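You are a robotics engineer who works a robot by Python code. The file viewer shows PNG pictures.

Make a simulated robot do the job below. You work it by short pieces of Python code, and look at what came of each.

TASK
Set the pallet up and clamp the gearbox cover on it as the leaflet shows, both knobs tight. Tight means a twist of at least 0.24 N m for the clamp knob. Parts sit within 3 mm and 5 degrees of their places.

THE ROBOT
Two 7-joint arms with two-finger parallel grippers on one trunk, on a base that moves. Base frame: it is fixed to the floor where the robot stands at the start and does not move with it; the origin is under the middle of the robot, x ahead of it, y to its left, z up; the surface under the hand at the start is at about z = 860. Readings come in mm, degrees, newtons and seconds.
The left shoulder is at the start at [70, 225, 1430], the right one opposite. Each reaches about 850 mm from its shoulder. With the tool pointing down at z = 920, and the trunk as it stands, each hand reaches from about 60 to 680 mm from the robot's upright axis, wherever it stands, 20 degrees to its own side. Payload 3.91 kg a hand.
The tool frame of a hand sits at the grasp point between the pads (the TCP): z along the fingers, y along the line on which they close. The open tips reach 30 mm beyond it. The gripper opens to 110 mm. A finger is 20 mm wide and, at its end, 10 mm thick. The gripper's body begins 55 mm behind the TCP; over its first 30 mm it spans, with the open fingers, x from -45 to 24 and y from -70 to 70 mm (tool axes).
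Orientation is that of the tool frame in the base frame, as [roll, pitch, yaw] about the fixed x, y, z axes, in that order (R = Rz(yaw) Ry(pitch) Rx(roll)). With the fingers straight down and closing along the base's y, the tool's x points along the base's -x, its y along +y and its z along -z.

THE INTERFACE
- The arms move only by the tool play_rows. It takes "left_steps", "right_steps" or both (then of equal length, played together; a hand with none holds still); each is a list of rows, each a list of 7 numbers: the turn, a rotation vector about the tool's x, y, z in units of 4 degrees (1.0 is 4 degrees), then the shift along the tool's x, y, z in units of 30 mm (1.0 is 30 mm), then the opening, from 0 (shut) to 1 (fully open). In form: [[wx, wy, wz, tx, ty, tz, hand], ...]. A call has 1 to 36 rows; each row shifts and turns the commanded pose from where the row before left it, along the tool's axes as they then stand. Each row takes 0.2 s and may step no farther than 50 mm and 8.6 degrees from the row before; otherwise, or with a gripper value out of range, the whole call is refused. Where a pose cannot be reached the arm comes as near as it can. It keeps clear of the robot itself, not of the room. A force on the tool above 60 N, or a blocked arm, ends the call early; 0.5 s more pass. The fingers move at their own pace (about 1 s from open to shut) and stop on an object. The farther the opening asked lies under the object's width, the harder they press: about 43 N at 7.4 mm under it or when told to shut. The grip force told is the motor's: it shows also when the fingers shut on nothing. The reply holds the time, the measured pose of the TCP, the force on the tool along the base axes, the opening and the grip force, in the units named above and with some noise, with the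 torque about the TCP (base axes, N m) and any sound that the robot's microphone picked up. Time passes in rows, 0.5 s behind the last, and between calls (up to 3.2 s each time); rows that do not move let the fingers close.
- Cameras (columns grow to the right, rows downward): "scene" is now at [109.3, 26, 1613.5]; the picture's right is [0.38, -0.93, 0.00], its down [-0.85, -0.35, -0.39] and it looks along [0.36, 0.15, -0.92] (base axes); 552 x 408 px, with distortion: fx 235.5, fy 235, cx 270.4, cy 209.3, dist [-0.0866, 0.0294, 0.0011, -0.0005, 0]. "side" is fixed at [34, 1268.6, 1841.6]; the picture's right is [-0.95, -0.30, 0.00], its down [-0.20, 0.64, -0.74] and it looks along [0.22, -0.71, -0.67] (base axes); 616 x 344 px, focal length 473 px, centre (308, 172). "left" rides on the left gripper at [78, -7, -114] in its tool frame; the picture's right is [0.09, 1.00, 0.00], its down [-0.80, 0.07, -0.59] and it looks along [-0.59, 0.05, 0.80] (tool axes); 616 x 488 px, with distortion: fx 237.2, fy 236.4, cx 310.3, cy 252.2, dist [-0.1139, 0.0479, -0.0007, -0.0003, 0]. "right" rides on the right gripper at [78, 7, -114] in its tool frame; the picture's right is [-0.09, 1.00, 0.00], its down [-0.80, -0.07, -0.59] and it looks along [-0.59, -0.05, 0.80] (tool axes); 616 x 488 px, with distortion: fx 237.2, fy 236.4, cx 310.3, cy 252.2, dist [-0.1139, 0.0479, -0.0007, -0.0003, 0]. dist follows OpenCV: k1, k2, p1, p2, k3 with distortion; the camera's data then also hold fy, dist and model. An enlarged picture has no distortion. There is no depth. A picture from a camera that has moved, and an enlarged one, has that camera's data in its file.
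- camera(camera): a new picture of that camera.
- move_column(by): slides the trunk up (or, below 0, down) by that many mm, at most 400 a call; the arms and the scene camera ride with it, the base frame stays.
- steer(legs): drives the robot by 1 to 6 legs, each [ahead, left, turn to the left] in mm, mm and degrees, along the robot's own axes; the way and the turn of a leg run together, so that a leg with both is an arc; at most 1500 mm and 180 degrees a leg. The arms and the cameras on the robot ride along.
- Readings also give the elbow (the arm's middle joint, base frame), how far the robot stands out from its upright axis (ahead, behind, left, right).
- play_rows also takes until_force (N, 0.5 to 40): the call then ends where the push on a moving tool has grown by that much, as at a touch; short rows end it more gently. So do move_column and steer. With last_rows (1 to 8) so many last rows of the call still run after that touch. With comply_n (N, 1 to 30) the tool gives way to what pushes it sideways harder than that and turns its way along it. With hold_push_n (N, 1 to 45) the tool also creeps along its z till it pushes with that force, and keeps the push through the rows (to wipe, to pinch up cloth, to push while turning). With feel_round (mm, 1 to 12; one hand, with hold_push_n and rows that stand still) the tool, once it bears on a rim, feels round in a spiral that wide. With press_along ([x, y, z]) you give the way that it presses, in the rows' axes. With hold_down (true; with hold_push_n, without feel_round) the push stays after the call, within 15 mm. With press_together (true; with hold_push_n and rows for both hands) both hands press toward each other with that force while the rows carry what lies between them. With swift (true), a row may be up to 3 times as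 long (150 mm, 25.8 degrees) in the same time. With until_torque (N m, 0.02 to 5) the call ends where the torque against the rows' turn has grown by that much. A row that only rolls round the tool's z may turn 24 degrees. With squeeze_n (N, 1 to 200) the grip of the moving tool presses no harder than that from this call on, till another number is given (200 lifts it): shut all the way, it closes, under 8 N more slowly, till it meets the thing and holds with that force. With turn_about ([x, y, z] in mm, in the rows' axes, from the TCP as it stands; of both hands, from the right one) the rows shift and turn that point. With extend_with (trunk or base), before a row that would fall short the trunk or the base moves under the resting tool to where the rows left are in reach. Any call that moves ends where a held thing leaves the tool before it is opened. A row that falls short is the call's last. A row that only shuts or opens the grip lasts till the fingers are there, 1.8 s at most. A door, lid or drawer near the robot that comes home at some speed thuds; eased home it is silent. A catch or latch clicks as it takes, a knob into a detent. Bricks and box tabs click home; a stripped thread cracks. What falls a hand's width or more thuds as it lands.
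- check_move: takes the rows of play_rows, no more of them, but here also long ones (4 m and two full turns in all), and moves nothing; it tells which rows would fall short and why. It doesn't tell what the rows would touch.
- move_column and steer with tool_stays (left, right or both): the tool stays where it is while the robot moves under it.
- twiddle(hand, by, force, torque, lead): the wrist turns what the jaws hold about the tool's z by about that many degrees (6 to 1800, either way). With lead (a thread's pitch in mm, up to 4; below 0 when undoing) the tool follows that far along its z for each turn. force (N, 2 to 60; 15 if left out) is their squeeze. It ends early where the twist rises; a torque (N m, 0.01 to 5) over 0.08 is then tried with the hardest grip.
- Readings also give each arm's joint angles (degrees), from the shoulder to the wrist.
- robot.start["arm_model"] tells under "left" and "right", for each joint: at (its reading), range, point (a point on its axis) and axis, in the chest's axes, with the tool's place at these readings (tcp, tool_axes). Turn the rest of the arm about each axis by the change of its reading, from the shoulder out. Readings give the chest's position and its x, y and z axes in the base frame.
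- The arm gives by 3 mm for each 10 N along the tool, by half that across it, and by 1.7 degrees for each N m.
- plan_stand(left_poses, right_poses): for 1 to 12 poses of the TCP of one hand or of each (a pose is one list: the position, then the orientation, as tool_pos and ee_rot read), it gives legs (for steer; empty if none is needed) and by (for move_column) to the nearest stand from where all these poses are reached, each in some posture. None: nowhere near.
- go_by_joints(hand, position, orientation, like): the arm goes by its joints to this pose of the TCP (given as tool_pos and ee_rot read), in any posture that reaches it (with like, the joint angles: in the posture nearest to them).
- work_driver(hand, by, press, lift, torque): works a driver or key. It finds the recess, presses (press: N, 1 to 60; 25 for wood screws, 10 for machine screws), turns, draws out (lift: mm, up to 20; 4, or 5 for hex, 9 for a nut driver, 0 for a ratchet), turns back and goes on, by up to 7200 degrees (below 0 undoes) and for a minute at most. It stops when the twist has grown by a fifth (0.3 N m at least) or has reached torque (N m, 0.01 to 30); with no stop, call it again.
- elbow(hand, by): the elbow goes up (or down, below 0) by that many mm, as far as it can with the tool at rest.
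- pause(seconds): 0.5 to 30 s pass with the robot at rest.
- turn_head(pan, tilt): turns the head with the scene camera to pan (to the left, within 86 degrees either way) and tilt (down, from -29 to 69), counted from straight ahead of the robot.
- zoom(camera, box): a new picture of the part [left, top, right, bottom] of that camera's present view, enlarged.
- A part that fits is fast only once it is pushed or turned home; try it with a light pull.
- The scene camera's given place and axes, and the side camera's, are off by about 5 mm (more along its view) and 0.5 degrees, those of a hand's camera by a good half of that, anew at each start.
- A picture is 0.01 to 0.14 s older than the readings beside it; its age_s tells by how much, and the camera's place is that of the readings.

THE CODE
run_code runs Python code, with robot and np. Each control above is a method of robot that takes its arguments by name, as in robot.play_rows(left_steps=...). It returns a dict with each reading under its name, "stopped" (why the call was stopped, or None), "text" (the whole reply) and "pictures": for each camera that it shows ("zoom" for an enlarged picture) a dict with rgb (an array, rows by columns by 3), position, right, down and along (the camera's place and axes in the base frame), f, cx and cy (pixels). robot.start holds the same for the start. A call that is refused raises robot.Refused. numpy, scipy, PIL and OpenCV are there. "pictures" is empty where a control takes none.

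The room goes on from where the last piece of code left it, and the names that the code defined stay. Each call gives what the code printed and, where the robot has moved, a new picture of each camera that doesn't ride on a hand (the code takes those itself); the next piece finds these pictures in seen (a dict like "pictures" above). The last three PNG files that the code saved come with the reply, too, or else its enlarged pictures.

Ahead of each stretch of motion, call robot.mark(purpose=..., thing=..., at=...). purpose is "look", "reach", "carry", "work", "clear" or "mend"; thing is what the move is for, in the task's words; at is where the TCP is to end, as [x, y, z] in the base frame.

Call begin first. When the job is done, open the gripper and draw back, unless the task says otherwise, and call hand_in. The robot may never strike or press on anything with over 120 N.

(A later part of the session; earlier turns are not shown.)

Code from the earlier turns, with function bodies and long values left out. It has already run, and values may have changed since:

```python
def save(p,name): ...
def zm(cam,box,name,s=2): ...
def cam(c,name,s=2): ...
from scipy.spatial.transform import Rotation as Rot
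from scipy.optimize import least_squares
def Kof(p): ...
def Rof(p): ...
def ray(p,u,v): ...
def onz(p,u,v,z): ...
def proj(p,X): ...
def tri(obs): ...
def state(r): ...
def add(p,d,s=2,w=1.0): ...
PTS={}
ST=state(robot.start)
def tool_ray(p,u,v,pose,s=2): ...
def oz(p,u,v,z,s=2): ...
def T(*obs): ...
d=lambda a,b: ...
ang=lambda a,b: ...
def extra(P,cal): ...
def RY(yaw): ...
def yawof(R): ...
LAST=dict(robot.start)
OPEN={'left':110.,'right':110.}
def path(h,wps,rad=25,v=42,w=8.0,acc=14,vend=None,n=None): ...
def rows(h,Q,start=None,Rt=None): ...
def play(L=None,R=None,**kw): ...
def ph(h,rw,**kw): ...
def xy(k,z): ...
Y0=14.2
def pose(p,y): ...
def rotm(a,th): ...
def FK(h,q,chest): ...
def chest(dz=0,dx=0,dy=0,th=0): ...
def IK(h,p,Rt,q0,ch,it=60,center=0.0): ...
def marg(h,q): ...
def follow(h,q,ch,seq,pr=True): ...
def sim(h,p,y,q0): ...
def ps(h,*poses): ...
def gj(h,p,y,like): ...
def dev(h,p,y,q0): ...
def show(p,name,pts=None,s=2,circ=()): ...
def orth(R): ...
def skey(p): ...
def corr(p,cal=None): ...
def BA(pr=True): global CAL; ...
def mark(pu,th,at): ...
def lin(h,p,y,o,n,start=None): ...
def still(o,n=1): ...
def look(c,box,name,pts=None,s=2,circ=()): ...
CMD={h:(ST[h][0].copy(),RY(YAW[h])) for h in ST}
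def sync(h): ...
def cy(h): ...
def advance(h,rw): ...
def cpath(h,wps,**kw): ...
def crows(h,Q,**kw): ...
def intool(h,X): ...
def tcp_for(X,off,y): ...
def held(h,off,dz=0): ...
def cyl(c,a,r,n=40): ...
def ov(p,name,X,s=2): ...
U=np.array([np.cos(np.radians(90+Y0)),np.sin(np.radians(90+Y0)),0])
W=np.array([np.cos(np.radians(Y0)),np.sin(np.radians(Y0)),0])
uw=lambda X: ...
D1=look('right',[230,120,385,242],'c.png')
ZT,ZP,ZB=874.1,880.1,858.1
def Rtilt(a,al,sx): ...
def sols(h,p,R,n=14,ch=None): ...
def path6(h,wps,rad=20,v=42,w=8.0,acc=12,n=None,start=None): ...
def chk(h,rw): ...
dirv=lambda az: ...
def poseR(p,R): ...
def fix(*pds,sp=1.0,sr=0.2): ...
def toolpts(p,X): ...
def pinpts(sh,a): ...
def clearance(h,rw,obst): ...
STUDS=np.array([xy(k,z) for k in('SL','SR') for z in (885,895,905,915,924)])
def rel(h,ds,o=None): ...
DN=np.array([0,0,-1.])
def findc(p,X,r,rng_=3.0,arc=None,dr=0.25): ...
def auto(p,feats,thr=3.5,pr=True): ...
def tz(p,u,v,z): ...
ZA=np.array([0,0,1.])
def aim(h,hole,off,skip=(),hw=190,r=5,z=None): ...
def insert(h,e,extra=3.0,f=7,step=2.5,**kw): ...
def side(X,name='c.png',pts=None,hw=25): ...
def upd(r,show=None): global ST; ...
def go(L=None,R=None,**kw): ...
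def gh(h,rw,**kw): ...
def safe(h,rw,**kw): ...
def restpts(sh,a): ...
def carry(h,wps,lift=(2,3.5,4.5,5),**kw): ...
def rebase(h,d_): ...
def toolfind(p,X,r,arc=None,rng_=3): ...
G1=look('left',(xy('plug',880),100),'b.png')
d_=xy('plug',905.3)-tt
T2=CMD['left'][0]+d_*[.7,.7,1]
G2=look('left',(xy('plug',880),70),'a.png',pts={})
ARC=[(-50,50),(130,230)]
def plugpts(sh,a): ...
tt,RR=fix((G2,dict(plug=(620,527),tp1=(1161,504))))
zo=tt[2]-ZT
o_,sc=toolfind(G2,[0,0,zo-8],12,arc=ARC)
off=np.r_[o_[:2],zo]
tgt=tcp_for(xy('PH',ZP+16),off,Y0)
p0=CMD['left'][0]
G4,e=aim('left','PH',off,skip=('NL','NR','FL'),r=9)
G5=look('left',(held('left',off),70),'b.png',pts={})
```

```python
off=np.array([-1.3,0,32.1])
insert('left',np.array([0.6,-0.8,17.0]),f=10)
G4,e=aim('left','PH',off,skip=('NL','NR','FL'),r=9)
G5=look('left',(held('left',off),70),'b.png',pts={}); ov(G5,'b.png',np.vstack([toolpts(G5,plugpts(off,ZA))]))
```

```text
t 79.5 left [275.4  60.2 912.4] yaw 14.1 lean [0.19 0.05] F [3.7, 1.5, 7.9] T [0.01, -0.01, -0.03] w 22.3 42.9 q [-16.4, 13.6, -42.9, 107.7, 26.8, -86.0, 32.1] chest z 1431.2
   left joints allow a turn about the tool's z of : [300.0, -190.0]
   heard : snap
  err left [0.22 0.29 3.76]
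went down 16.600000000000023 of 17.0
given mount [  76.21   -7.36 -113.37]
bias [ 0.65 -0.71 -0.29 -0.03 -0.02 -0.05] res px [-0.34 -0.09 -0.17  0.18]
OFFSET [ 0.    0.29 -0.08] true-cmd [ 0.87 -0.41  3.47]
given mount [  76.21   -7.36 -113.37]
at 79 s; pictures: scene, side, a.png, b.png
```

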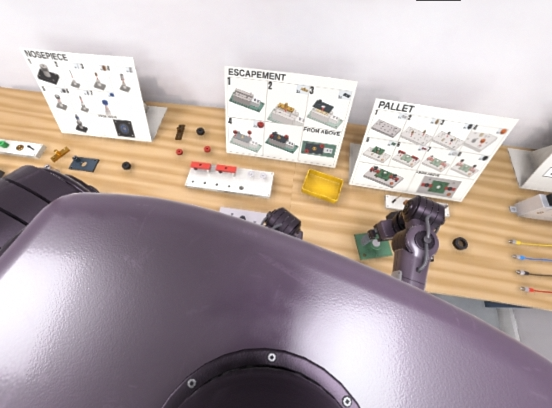

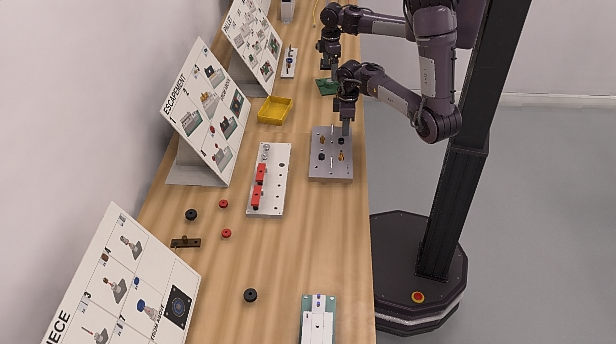

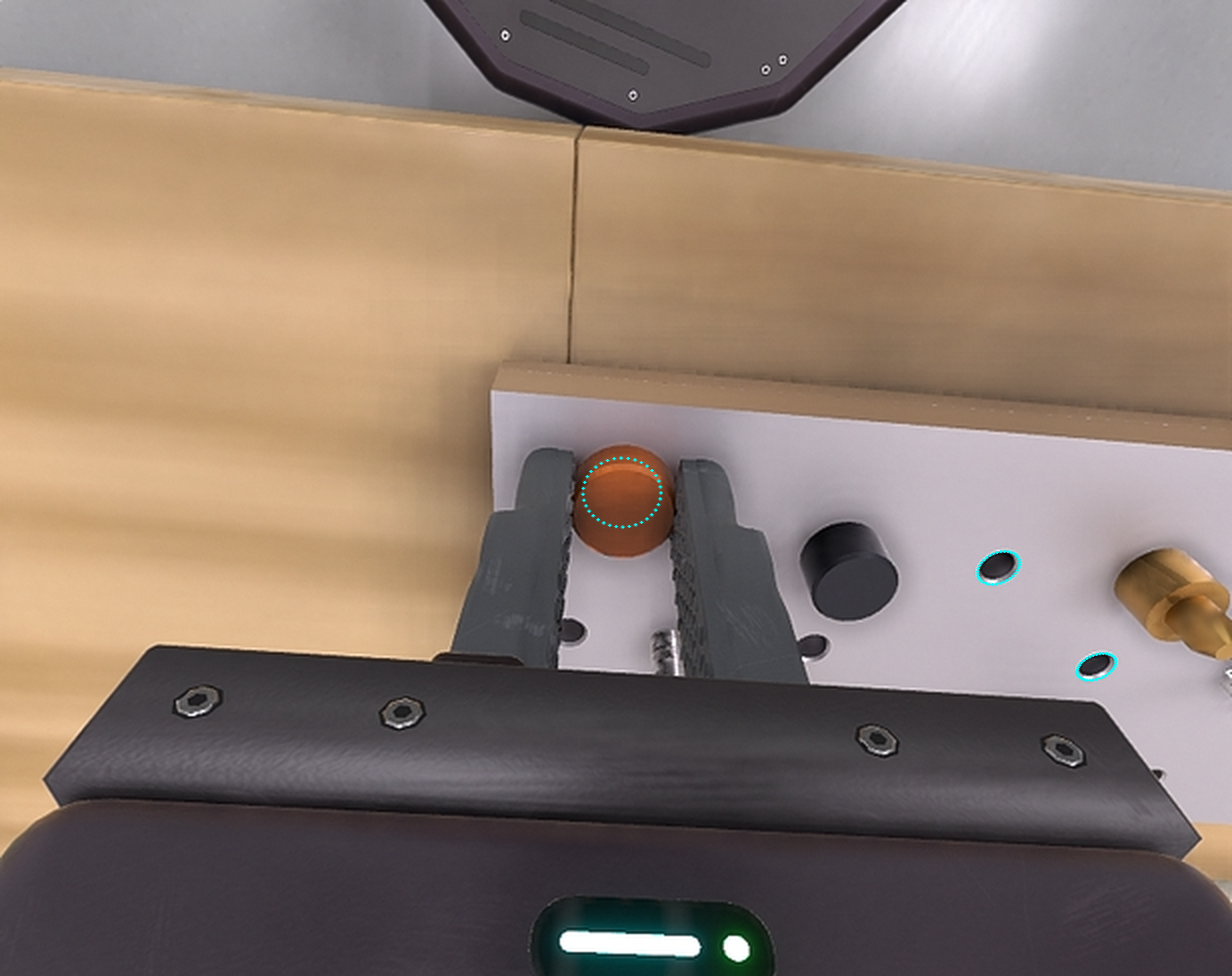

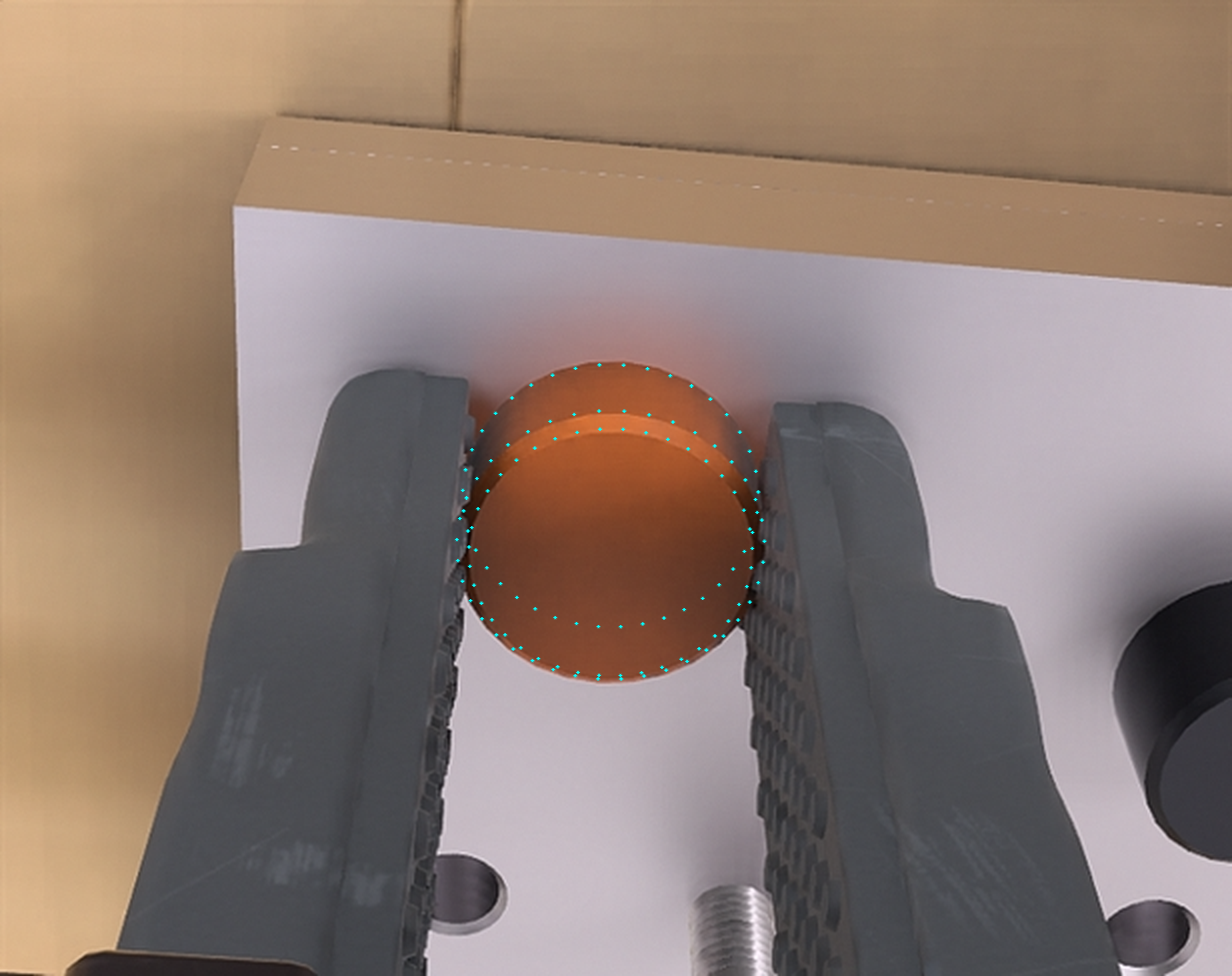

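```python
mark('work','orange plug',ST['left'][0])
go(L=rel('left',[[0,0,2.5],[0,0,1.7]])+still(0,3))
```

```text
t 80.5 left [275.4  60.2 912.4] yaw 14.1 lean [0.19 0.05] F [3.2, -0.5, -2.0] T [-0.01, -0.03, 0.03] w 22.3 43.6 q [-16.4, 13.7, -43.0, 107.9, 26.8, -86.1, 32.1] chest z 1431.2
   left_mean force : [3.44, 0.67, -0.97]
   right_mean force : [0.13, 0.3, 0.3]
   left joints allow a turn about the tool's z of : [300.0, -190.0]
  err left [ 0.22  0.29 -0.44]
at 81 s; pictures: scene, side
```

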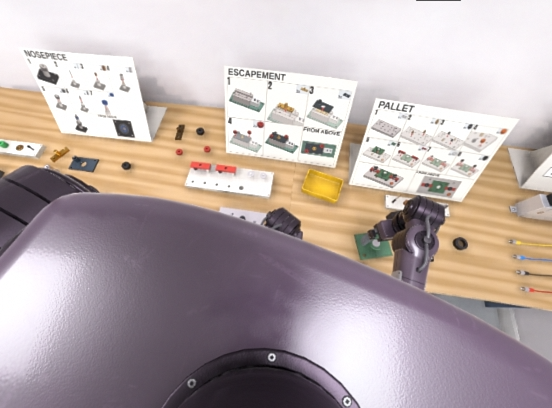

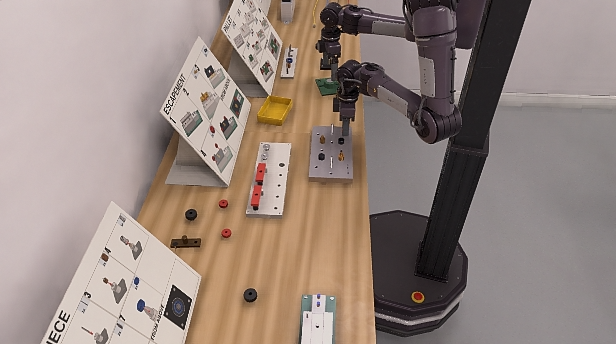

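```python
r=go(L=rel('left',[[0,0,1.0]])+still(0,3))
assert ST['left'][0][2]<913.2
mark('clear','orange plug',CMD['left'][0]); go(L=rel('left',[[0,0,-1.0]],o=0)+still(34))
BA(False)
for k in ('h1','h2','cc3','cc4','boss','cl1','cl2','SL','SR','w1','w2','k1','k2','c1a','c1b','c1c','c1d','NL','FR'): print(k,PTS[k])
print(np.linalg.norm(PTS['h1']-PTS['h2']),ang(PTS['h1'],PTS['h2'])-ang(PTS['NL'],PTS['FR'])+Y0,(PTS['h1']+PTS['h2'])/2)
print(ST['right'],LAST['right_joint angles'])
side(xy('PH',890),pts=plugpts(xy('PH',ZP),DN));
```

```text
t 81.4 left [275.4  60.2 912.4] yaw 14.1 lean [0.19 0.05] F [4.1, -0.5, -4.2] T [-0.07, -0.06, 0.01] w 22.3 43.1 q [-16.4, 13.8, -43.0, 107.9, 26.8, -86.0, 32.2] chest z 1431.2
   left_mean force : [4.39, -0.41, -4.36]
   right_mean force : [0.17, 0.09, -0.11]
   left joints allow a turn about the tool's z of : [300.0, -190.0]
  err left [ 0.22  0.29 -1.44]
t 82.5 left [275.2  60.  912.7] yaw 14.1 lean [0.07 0.12] F [-0.6, -0.5, -0.2] T [0.02, 0.01, 0.01] w 34.6 0.1 q [-16.5, 13.7, -43.0, 107.9, 26.8, -86.2, 32.1] chest z 1431.0
   left joints allow a turn about the tool's z of : [300.0, -190.0]
  err left [ 0.02  0.09 -0.14]
rms 0.6401846931147805 max 6.393006866445208
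h1 [ 362.35 -203.41  862.19]
h2 [ 455.24 -243.23  861.74]
cc3 [ 474.03 -249.7   861.75]
cc4 [ 399.22 -292.94  861.55]
boss [ 408.78 -223.2   884.5 ]
cl1 [461.47 342.71 903.19]
cl2 [437.91 434.73 903.3 ]
SL [276.19 239.65 924.12]
SR [315.77  84.5  923.68]
w1 [483.52 256.5  890.44]
w2 [494.62 213.07 890.31]
k1 [592.59 533.53 880.01]
k2 [339.64 720.06 881.11]
c1a [460.78 305.7  902.16]
c1b [442.5  375.23 902.67]
c1c [463.42 380.38 903.39]
c1d [481.05 310.55 903.02]
NL [256.83 193.64 880.18]
FR [334.71 130.96 880.17]
101.05744547493184 29.818104703837083 [ 408.8  -223.32  861.97]
(array([ 408.5, -221.9,  955.2]), array([[-0.87, -0.5 , -0.  ],
       [-0.5 ,  0.87, -0.  ],
       [ 0.  ,  0.  , -1.  ]])) [-8.4, 1.0, -2.3, 103.8, 6.2, -95.5, -33.6]
at 82 s; pictures: scene, side, c.png
```

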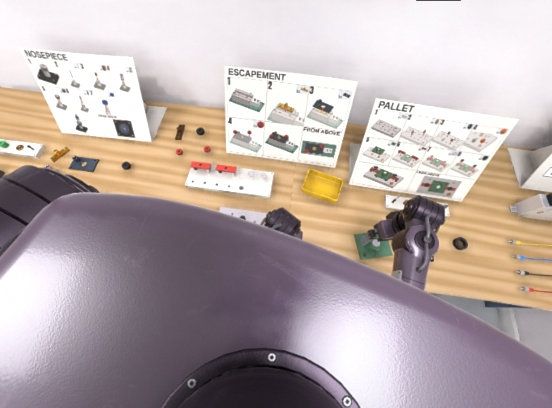

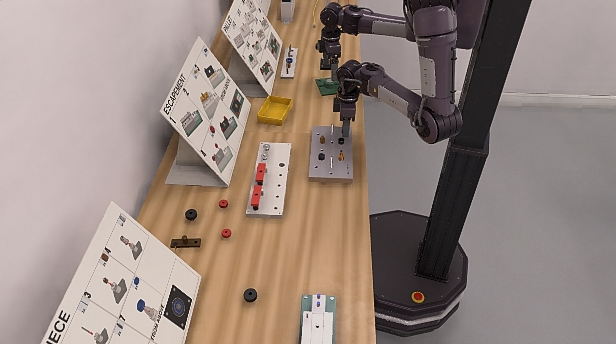

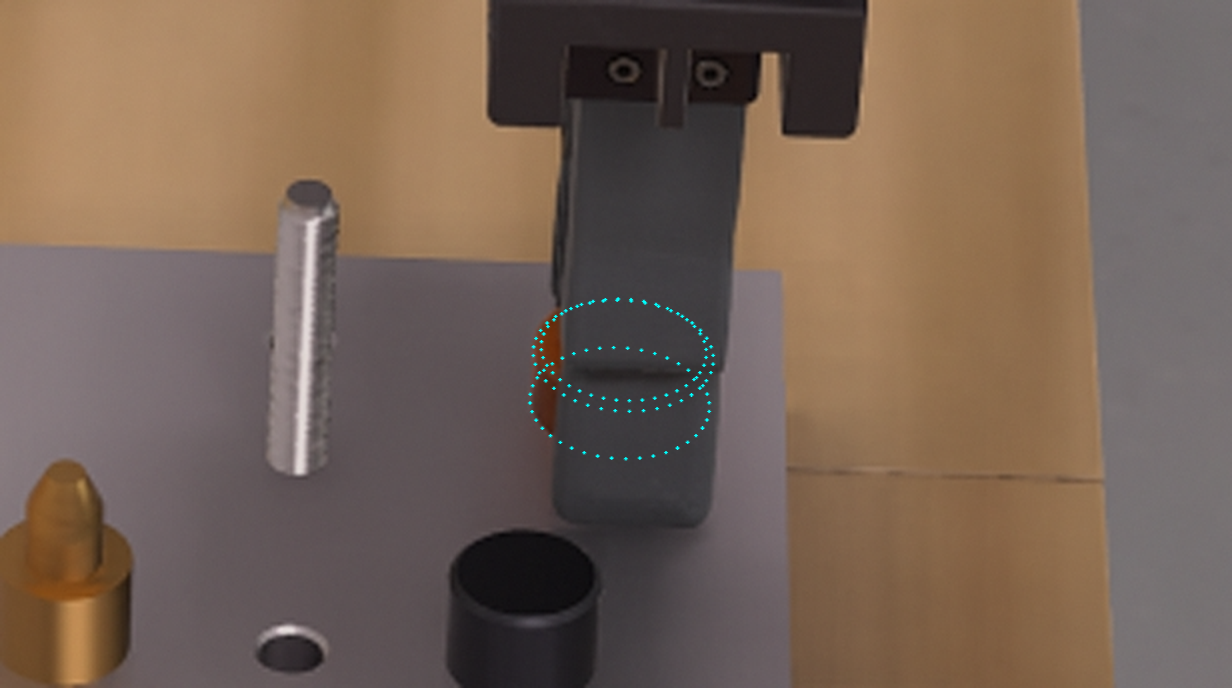

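```python
CEN=(PTS['NL']+PTS['FR']+PTS['NR']+PTS['FL'])/4; PTS['HR']=CEN-106*U
p0=CMD['left'][0]; T2=xy('cl2',940)
rl=path6('left',[(np.r_[p0[:2],966],Y0-8,34),(np.r_[T2[:2],960],Y0-90,34),(T2,Y0-90,34)],rad=[12,10])+still(34)
sync('right'); OPEN['right']=60
TR=np.array([408.0,-223.0,898.])
rr=path6('right',[(TR,29.8,60)],n=len(rl)-1)+still(60)
print(robot.check_move(left_steps=rl,right_steps=rr)['text'],clearance('left',rl,STUDS))
```

```text
every row is in reach [ 47.27 115.34  14.78]
at 82 s; pictures: scene, side
```

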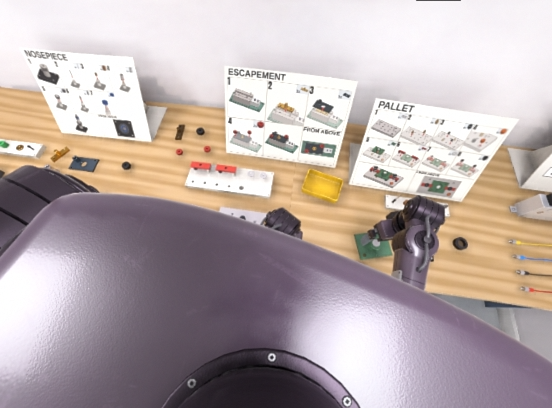

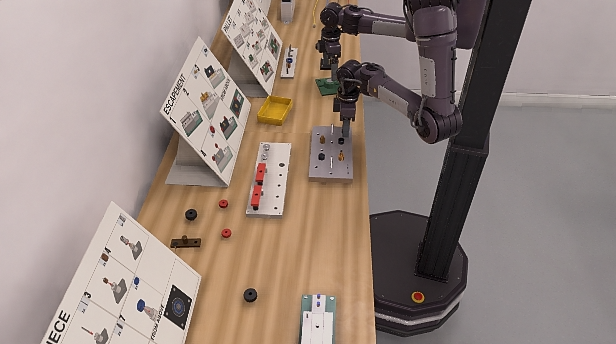

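```python
mark('reach','gearbox cover',TR)
go(L=rl,R=rr)
H1=look('right',(np.array([408,-223,866.]),120),'a.png')
H2=look('left',(PTS['cl2'],110),'b.png')
```

```text
t 86.3 left [436.9 435.3 940.9] yaw -76.0 lean [-0.12  0.07] F [0.2, -0.3, 0.0] T [0.0, 0.03, -0.01] w 34.6 0.1 q [7.6, 4.2, 34.0, 83.6, -21.6, -92.3, -88.6] chest z 1431.6
t 86.3 right [ 407.7 -221.6  897.2] yaw 29.8 lean [-0.31 -0.06] F [-0.9, -0.2, 0.3] T [-0.02, -0.01, 0.0] w 60.0 0.0 q [-8.1, -0.2, -1.3, 94.5, 5.4, -86.5, -34.1] chest z 1431.6
   left joints allow a turn about the tool's z of : [140.0, -350.0]
   right joints allow a turn about the tool's z of : [140.0, -250.0]
  err left [-1.01  0.57  0.9 ]
  err right [-0.3  1.4 -0.8]
given mount [  77.77    8.1  -113.38]
a.png {'h1': (908, 254), 'h2': (385, 674), 'cc3': (314, 742), 'cc4': (143, 216), 'boss': (614, 571)}
given mount [  78.39   -4.61 -113.16]
b.png {'pin2': (251, 850), 'rest1': (248, 567), 'cl2': (617, 502), 'c1b': (524, 822), 'c1c': (656, 834), 'rest2': (216, 277), 'ts1': (120, 91), 'tr1': (269, 527), 'tp1': (303, 918)}
at 86 s; pictures: scene, side, a.png, b.png
```

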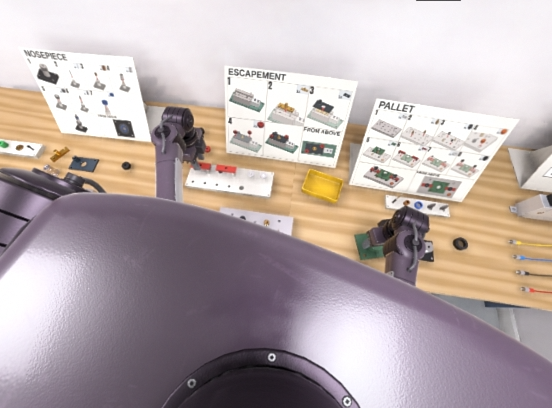

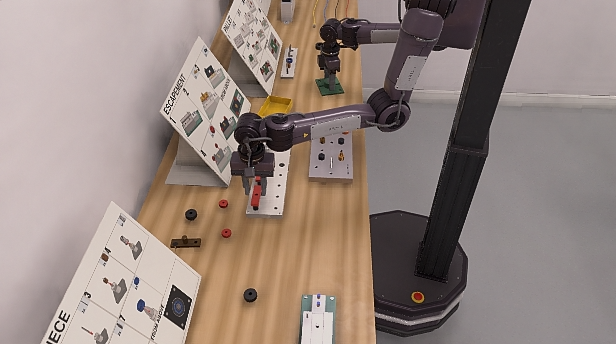

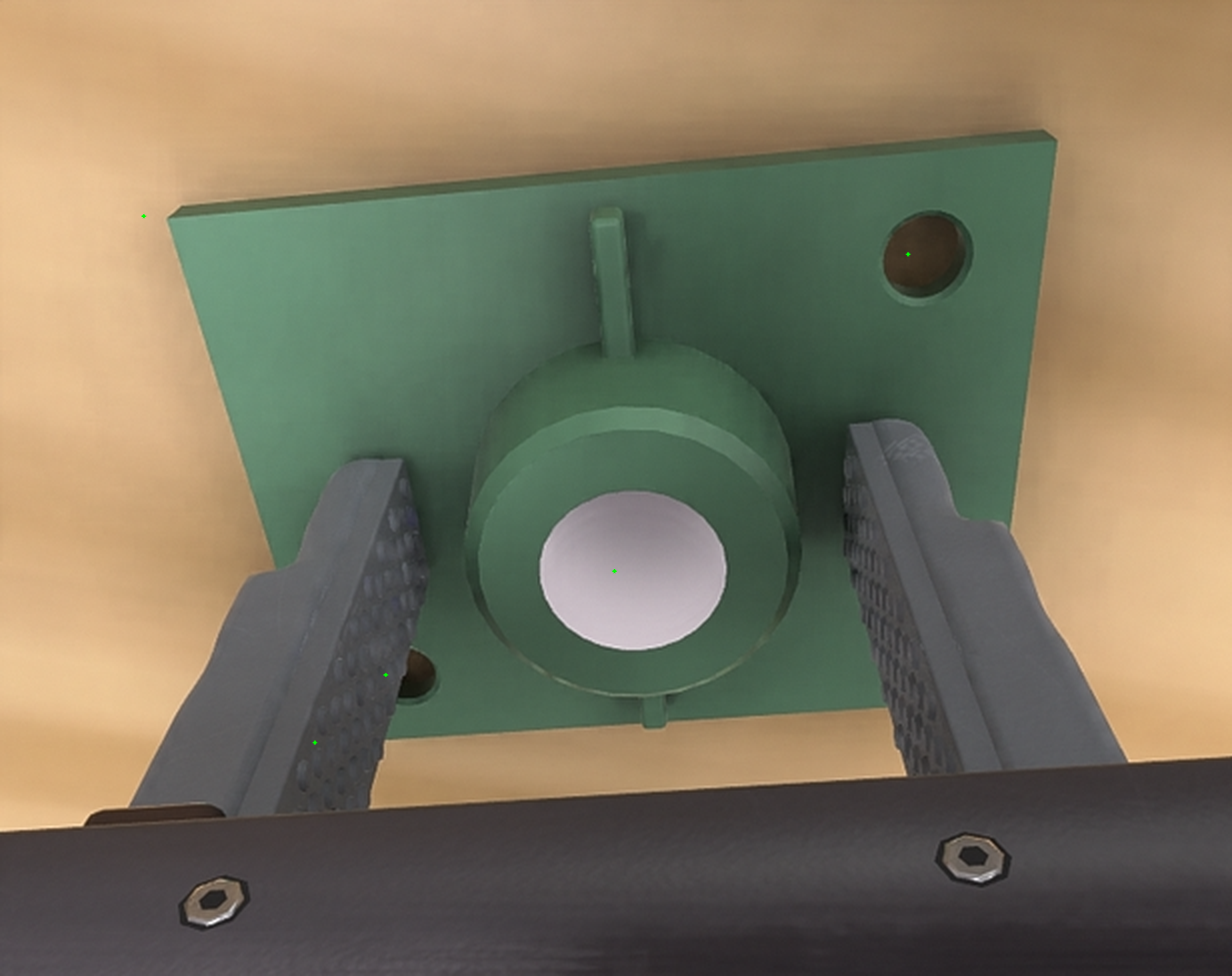

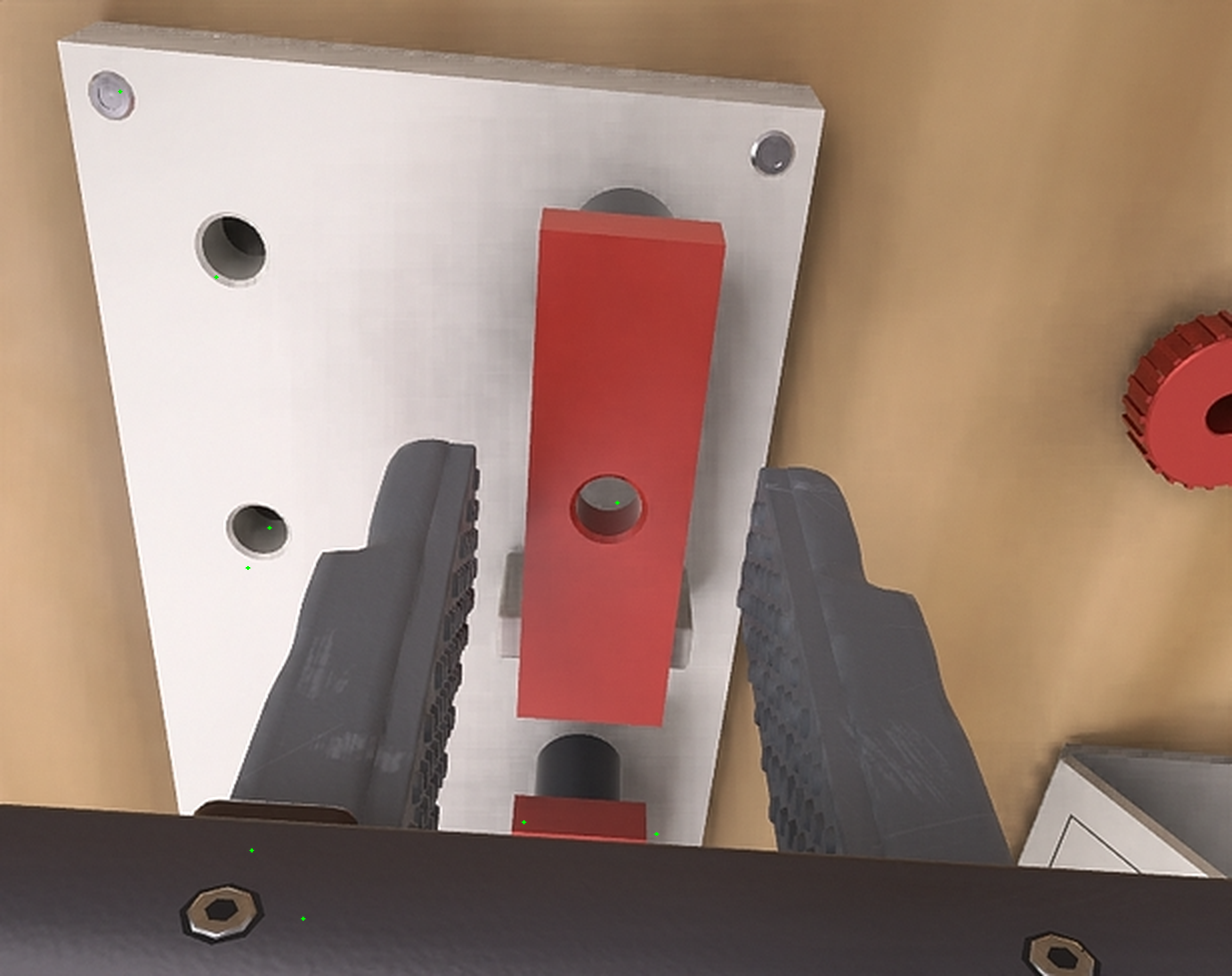

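```python
go(R=still(0))
H3=look('right',(np.array([408,-223,866.]),120),'a.png',pts={})
for z in (863,864,865):
    P_={k:oz(D1,u,v,z) for k,(u,v) in dict(h1=(982,256),h2=(343,806),c3=(250,900),c4=(81,206),c1=(1133,108),c2=(1081,841)).items()}
    print(z,[round(np.linalg.norm(P_[a]-P_[b]),2) for a,b in (('h1','h2'),('c1','c4'),('c2','c3'),('c1','c2'),('c3','c4'))])
for dz in (0,):
  for zz in (975,):
    rw=path6('right',[(np.r_[TR[:2],zz],29.8,0),(np.r_[CEN[:2],zz],Y0,0),(np.r_[CEN[:2],932],Y0,0)],rad=[25,10]); chk('right',rw)
```

```text
t 87.4 right [ 407.4 -221.9  897.1] yaw 29.9 lean [-0.  0.] F [0.1, 0.3, -0.1] T [-0.01, 0.04, 0.02] w 44.7 42.9 q [-8.4, -0.2, -1.2, 94.8, 5.4, -86.2, -34.1] chest z 1431.6
   left_mean force : [-0.02, 0.03, -0.12]
   right_mean force : [-0.03, -0.12, 0.22]
   right joints allow a turn about the tool's z of : [140.0, -250.0]
  err right [-0.6  1.1 -0.9]
given mount [  78.46    6.59 -114.3 ]
863 [np.float64(100.55), np.float64(110.54), np.float64(110.51), np.float64(86.44), np.float64(86.14)]
864 [np.float64(100.07), np.float64(110.0), np.float64(109.98), np.float64(86.02), np.float64(85.72)]
865 [np.float64(99.58), np.float64(109.47), np.float64(109.45), np.float64(85.6), np.float64(85.31)]
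16 rows: right hand would fall short: row 15, 16 (row 15: the arm would meet the robot's body; short by 15.0 mm and 0.0 degrees; the last pose is in reach with the trunk moved by -50.0 mm; with extend_with the robot looks for a place from which the rows are in reach)
at 87 s; pictures: scene, side, a.png
```

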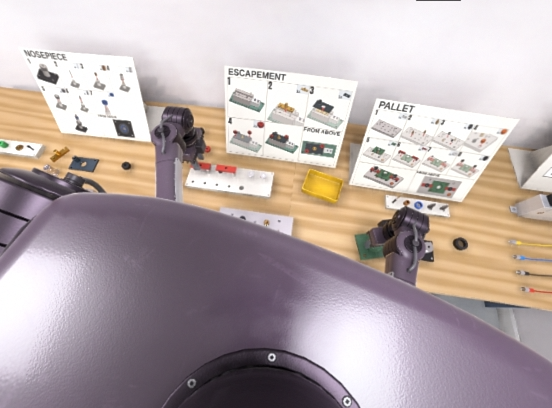

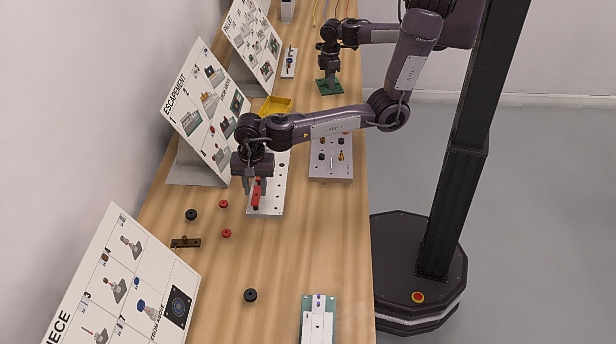

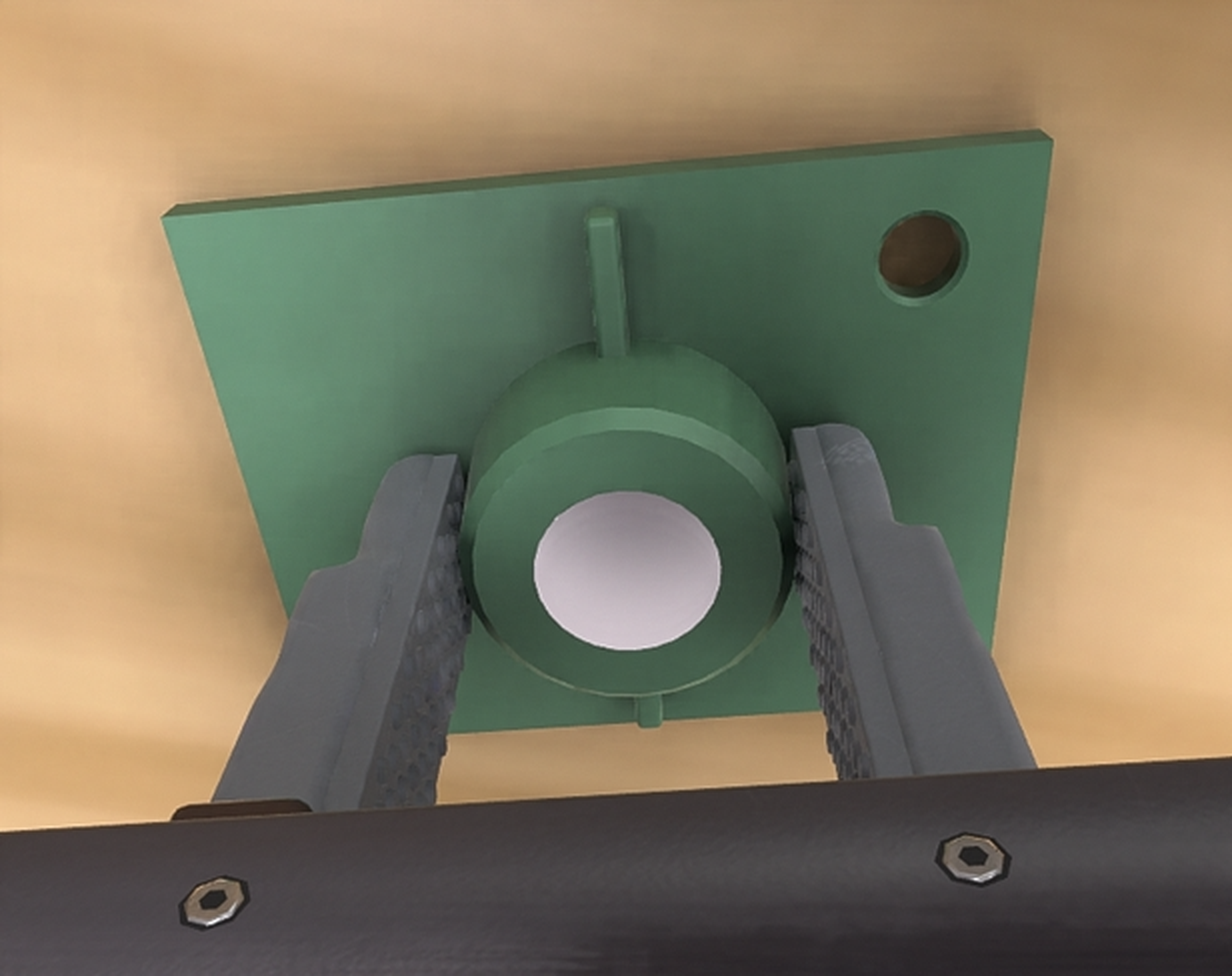

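```python
def coverpts(x):
    R=Rot.from_rotvec(np.radians(x[3:])).as_matrix(); return lambda P:np.array(P,float)@R.T+x[:3]
def fitcover(p,d):
    q=corr(dict(p,pose=(np.zeros(3),np.eye(3)))); M=dict(c1=(43,55,0),c4=(43,-55,0),h1=(30,40,0),boss=(0,0,-22.3))
    f=lambda x:np.r_[(proj(q,coverpts(x)([M[k] for k in d]))*2-.5-np.array(list(d.values()))).ravel(),x[3:5]/0.3]
    s=least_squares(f,[0,0,33,0,0,0]); print('cover in tool',s.x,s.fun); return s.x
xc=fitcover(H3,dict(c1=(1053,140),c4=(163,216),h1=(921,259),boss=(627,573)))
offc=xc[:3]+[0,0,6]; yc=Y0+xc[5]
tgt=tcp_for(np.r_[CEN[:2],894.1],offc,yc); print(tgt,yc)
p0=CMD['right'][0]
rw=path6('right',[(np.r_[p0[:2],985],29.8,0),(np.r_[tgt[:2],985],yc,0)],rad=[60],v=36,acc=8)
mark('carry','gearbox cover',tgt)
safe('right',rw)
H4=look('right',(np.r_[CEN[:2],915],190),'a.png')
```

```text
cover in tool [-0.52 -0.14 34.88 -0.22 -0.05  0.04] [ 0.22  0.31 -0.56  0.28 -0.16  0.24  0.5  -0.86 -0.72 -0.16]
[295.25 162.26 934.98] 14.236806051524226
18 every row is in reach [116.   162.21  31.  ]
t 93.4 right [294.3 163.1 985.6] yaw 14.3 lean [-0.02  0.1 ] F [-0.6, 0.0, -2.1] T [0.02, -0.01, 0.01] w 44.7 42.7 q [64.6, -17.0, -102.2, 73.0, -78.2, -22.0, 166.0] chest z 1432.1
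   right joints allow a turn about the tool's z of : [10.0, -60.0]
  err right [-0.95  0.84  0.6 ]
given mount [  78.13    9.07 -113.38]
a.png {'PH': (271, 332), 'NR': (472, 363), 'NM': (609, 351), 'NL': (748, 339), 'MR': (491, 463), 'ML': (746, 443), 'FR': (509, 548), 'FM': (626, 540), 'FL': (745, 531), 'OR': (405, 595), 'OL': (861, 562), 'HL': (963, 425), 'SL': (925, 489), 'SR': (320, 535), 'cNR': (132, 255), 'cFL': (982, 602), 'cFR': (301, 650), 'plug': (812, 784), 'pin1': (934, 812), 'pin2': (1048, 806), 'rest1': (1143, 773), 'cl1': (957, 895), 'cl2': (1177, 884), 'w1': (753, 882), 'red': (1096, 945), 'c1b': (1046, 875), 'c1c': (1033, 906), 'c1d': (872, 914), 'c1a': (878, 884), 'w2': (657, 887), 'ts2': (579, 759), 'ts3': (600, 885), 'HR': (287, 479), 'pinFR': (496, 591), 'tr1': (1124, 751), 'tp1': (911, 763)}
at 93 s; pictures: scene, side, a.png
```

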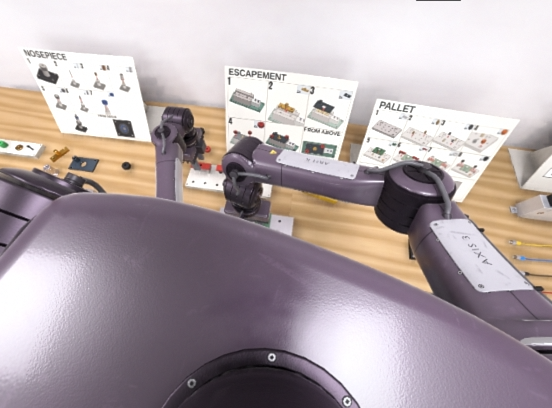

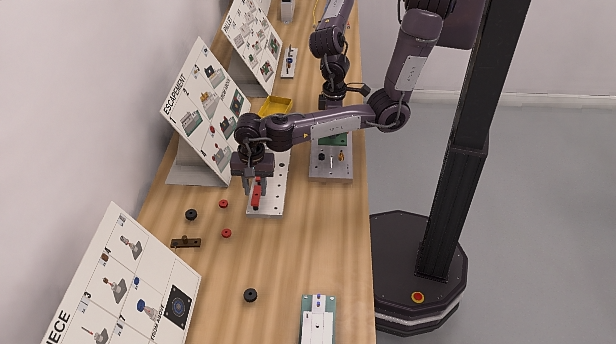

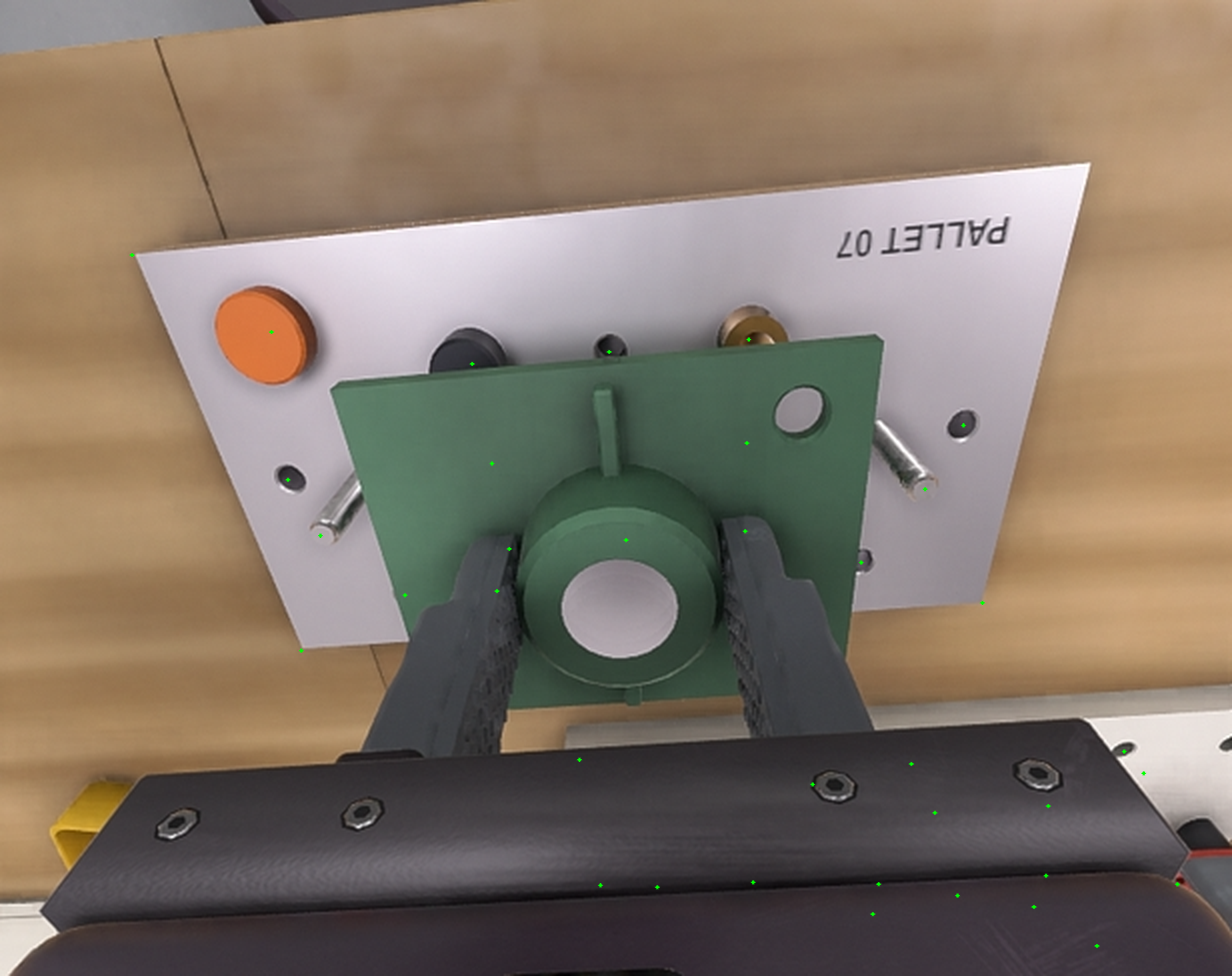

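```python
PTS['cNL']=CEN+125*U-65*W
dH=dict(cNR=(136,254),cFR=(303,648),cFL=(981,603),cNL=(1091,162),HL=(962,424),HR=(290,478),SL=(924,488),SR=(322,534))
tt,RR=fix((H4,dH)); xc=fitcover(H4,dict(c1=(884,340),c4=(330,388),h1=(802,413),boss=(619,609))); offc=xc[:3]+[0,0,6]
print(tt+RR@offc-np.r_[CEN[:2],894.1],yawof(RR)-xc[5],ang(PTS['NR'],PTS['NL'])-90)
chk('right',rel('right',[[0,0,-4]]*14))
for dz in (-40,-60,-80,-100):
    print(dz,IK('left',xy('k1',897),RY(Y0),[40,23,23,40,0,-72,-15],chest(dz),center=8))
```

```text
bias [-0.13 -0.11  0.94 -0.11 -0.03  0.04] res px [-0.7   0.06 -0.35  0.4   0.76 -1.13 -0.73  0.19  0.9   0.83 -0.22  0.01  0.27  0.29  0.22 -0.48]
cover in tool [-0.6  -0.14 34.69 -0.12 -0.   -0.03] [-0.03 -0.34 -0.27 -0.13 -0.29  0.74  0.62 -0.25 -0.39 -0.  ]
[-1.01  0.73 51.75] 14.375859114905337 14.292318588196181
14 rows: right hand would fall short: row 11, 12, 13, 14 (row 11: the arm would meet the robot's body; short by 4.0 mm and 0.0 degrees; the last pose is in reach with the trunk moved by -50.0 mm; with extend_with the robot looks for a place from which the rows are in reach)
-40 (array([ 58.06,  27.58,  15.58,   2.  ,  -0.26, -64.04, -16.02]), np.float64(30.126438506427963))
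-60 (array([ 59.66,  27.39,  14.94,   2.52,  -0.03, -65.77, -16.33]), np.float64(12.045027601457319))
-80 (array([ 57.71,  26.53,  15.77,   9.06,  -0.01, -70.46, -16.36]), np.float64(3.521975012993463e-05))
-100 (array([ 50.31,  24.56,  18.87,  24.76,  -0.8 , -79.2 , -15.62]), np.float64(1.5211321287524255e-12))
at 93 s; pictures: scene, side
```

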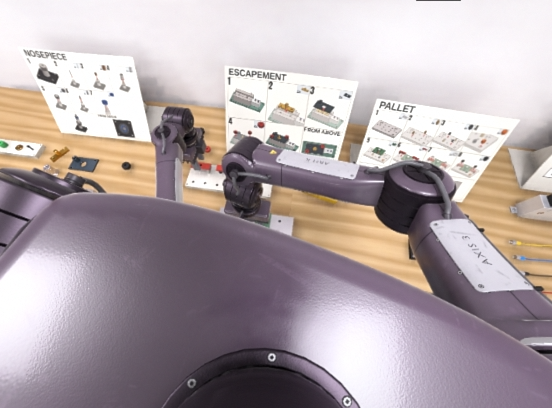

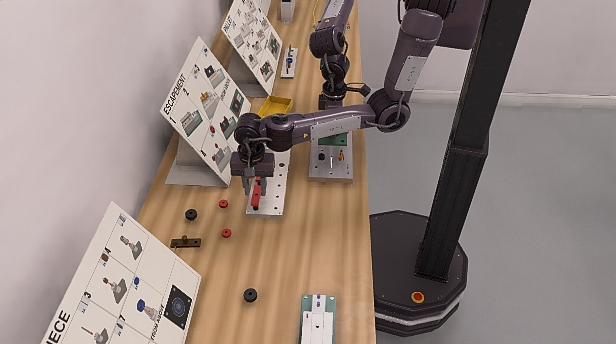

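```python
r=upd(robot.move_column(by=-32,tool_stays='left'),['left','right'])
rebase('right',[0,0,-32]); print(ST['right'][0]-CMD['right'][0],ST['left'][0]-CMD['left'][0])
H4=look('right',(np.r_[CEN[:2],905],200),'a.png',pts={k:PTS[k] for k in dH})
```

```text
t 94.7 left [436.6 435.6 941.1] yaw -75.9 lean [-0.12  0.07] F [-0.1, -1.4, 0.3] T [-0.02, 0.02, 0.0] w 34.6 0.2 q [8.4, 2.6, 35.3, 89.1, -21.3, -97.8, -90.1] chest z 1399.0
t 94.7 right [293.4 162.9 953.4] yaw 14.3 lean [0.1  0.02] F [0.1, -0.5, -0.9] T [0.0, -0.03, 0.02] w 44.7 43.1 q [65.3, -17.1, -103.0, 73.2, -77.7, -21.3, 166.4] chest z 1399.0
[-1.85  0.64  0.4 ] [-1.31  0.87  1.1 ]
given mount [  77.82    7.3  -112.94]
a.png {'cNR': (86, 247), 'cFR': (286, 654), 'cFL': (1000, 607), 'cNL': (1140, 145), 'HL': (988, 427), 'HR': (265, 482), 'SL': (954, 506), 'SR': (292, 553)}
at 95 s; pictures: scene, side, a.png
```

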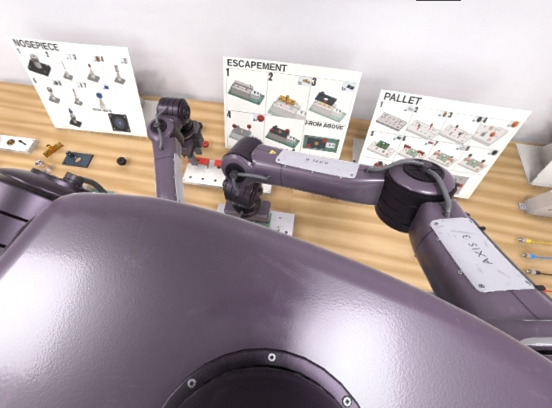

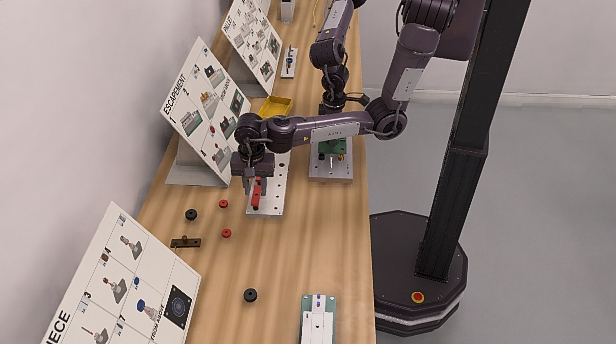

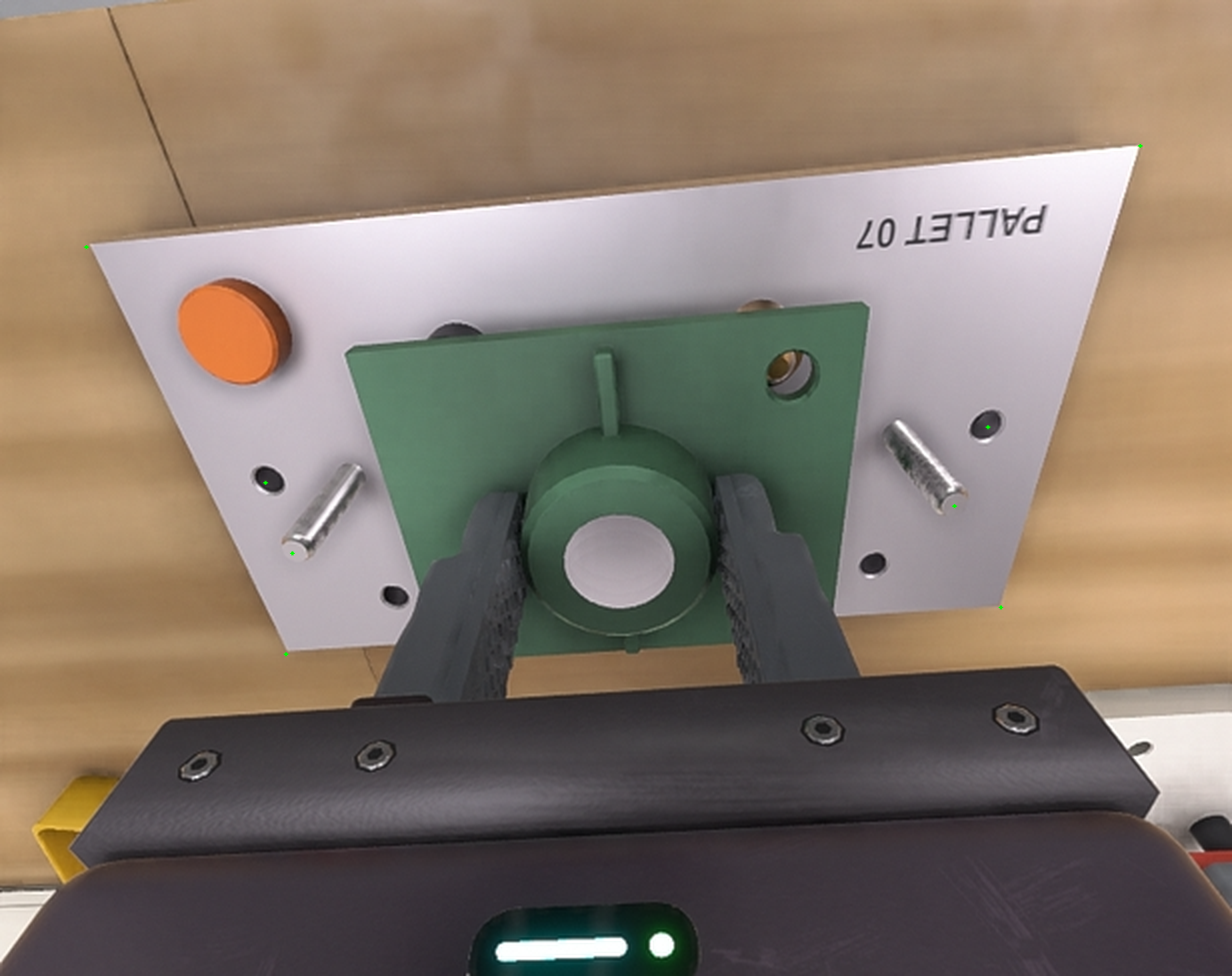

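```python
dH=dict(cNR=(90,245),cFR=(288,652),cFL=(1000,605),cNL=(1138,145),HL=(986,426),HR=(268,480),SL=(952,505),SR=(294,551),OR=(395,597),OL=(874,565))
tt,RR=fix((H4,dH)); e=tt+RR@offc-np.r_[CEN[:2],894.1]; print(e,yawof(RR)-xc[5])
chk('right',rel('right',[[0,0,-4]]*6))
insert('right',e*[.85,.85,1],f=8)
H5=look('right',(np.r_[CEN[:2],900],200),'a.png',pts={k:PTS[k] for k in dH})
```

```text
bias [-0.09 -0.08  1.07 -0.08 -0.06  0.  ] res px [-0.13  0.99 -0.51 -0.52 -0.3   0.49  0.24  0.5   0.72 -0.31 -0.58  0.54  0.84 -0.95  0.33 -0.38 -0.81 -0.04 -0.47  0.01]
[-1.76  0.53 19.68] 14.337131715864055
6 rows: every row is in reach
t 97.5 right [295.7 163.5 935.3] yaw 14.2 lean [0.07 0.12] F [-1.4, 0.9, -0.3] T [-0.02, -0.01, -0.02] w 44.7 43.4 q [63.5, -17.4, -104.7, 70.2, -75.1, -21.8, 163.8] chest z 1398.9
STOPPED: stopped in row 10 (right hand): the force on the tool changed by as much as was asked; the commanded pose now lies on the row's line, as far along as the tool got
   right joints allow a turn about the tool's z of : [10.0, -40.0]
  err right [-1.05  1.69  4.98]
went down 18.100000000000023 of 19.681623704915523
given mount [  78.42    6.26 -111.53]
a.png {'cNR': (30, 234), 'cFR': (264, 669), 'cFL': (1031, 618), 'cNL': (1200, 119), 'HL': (1022, 428), 'HR': (237, 489), 'SL': (992, 519), 'SR': (259, 572), 'OR': (378, 611), 'OL': (896, 576)}
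at 97 s; pictures: scene, side, a.png
```

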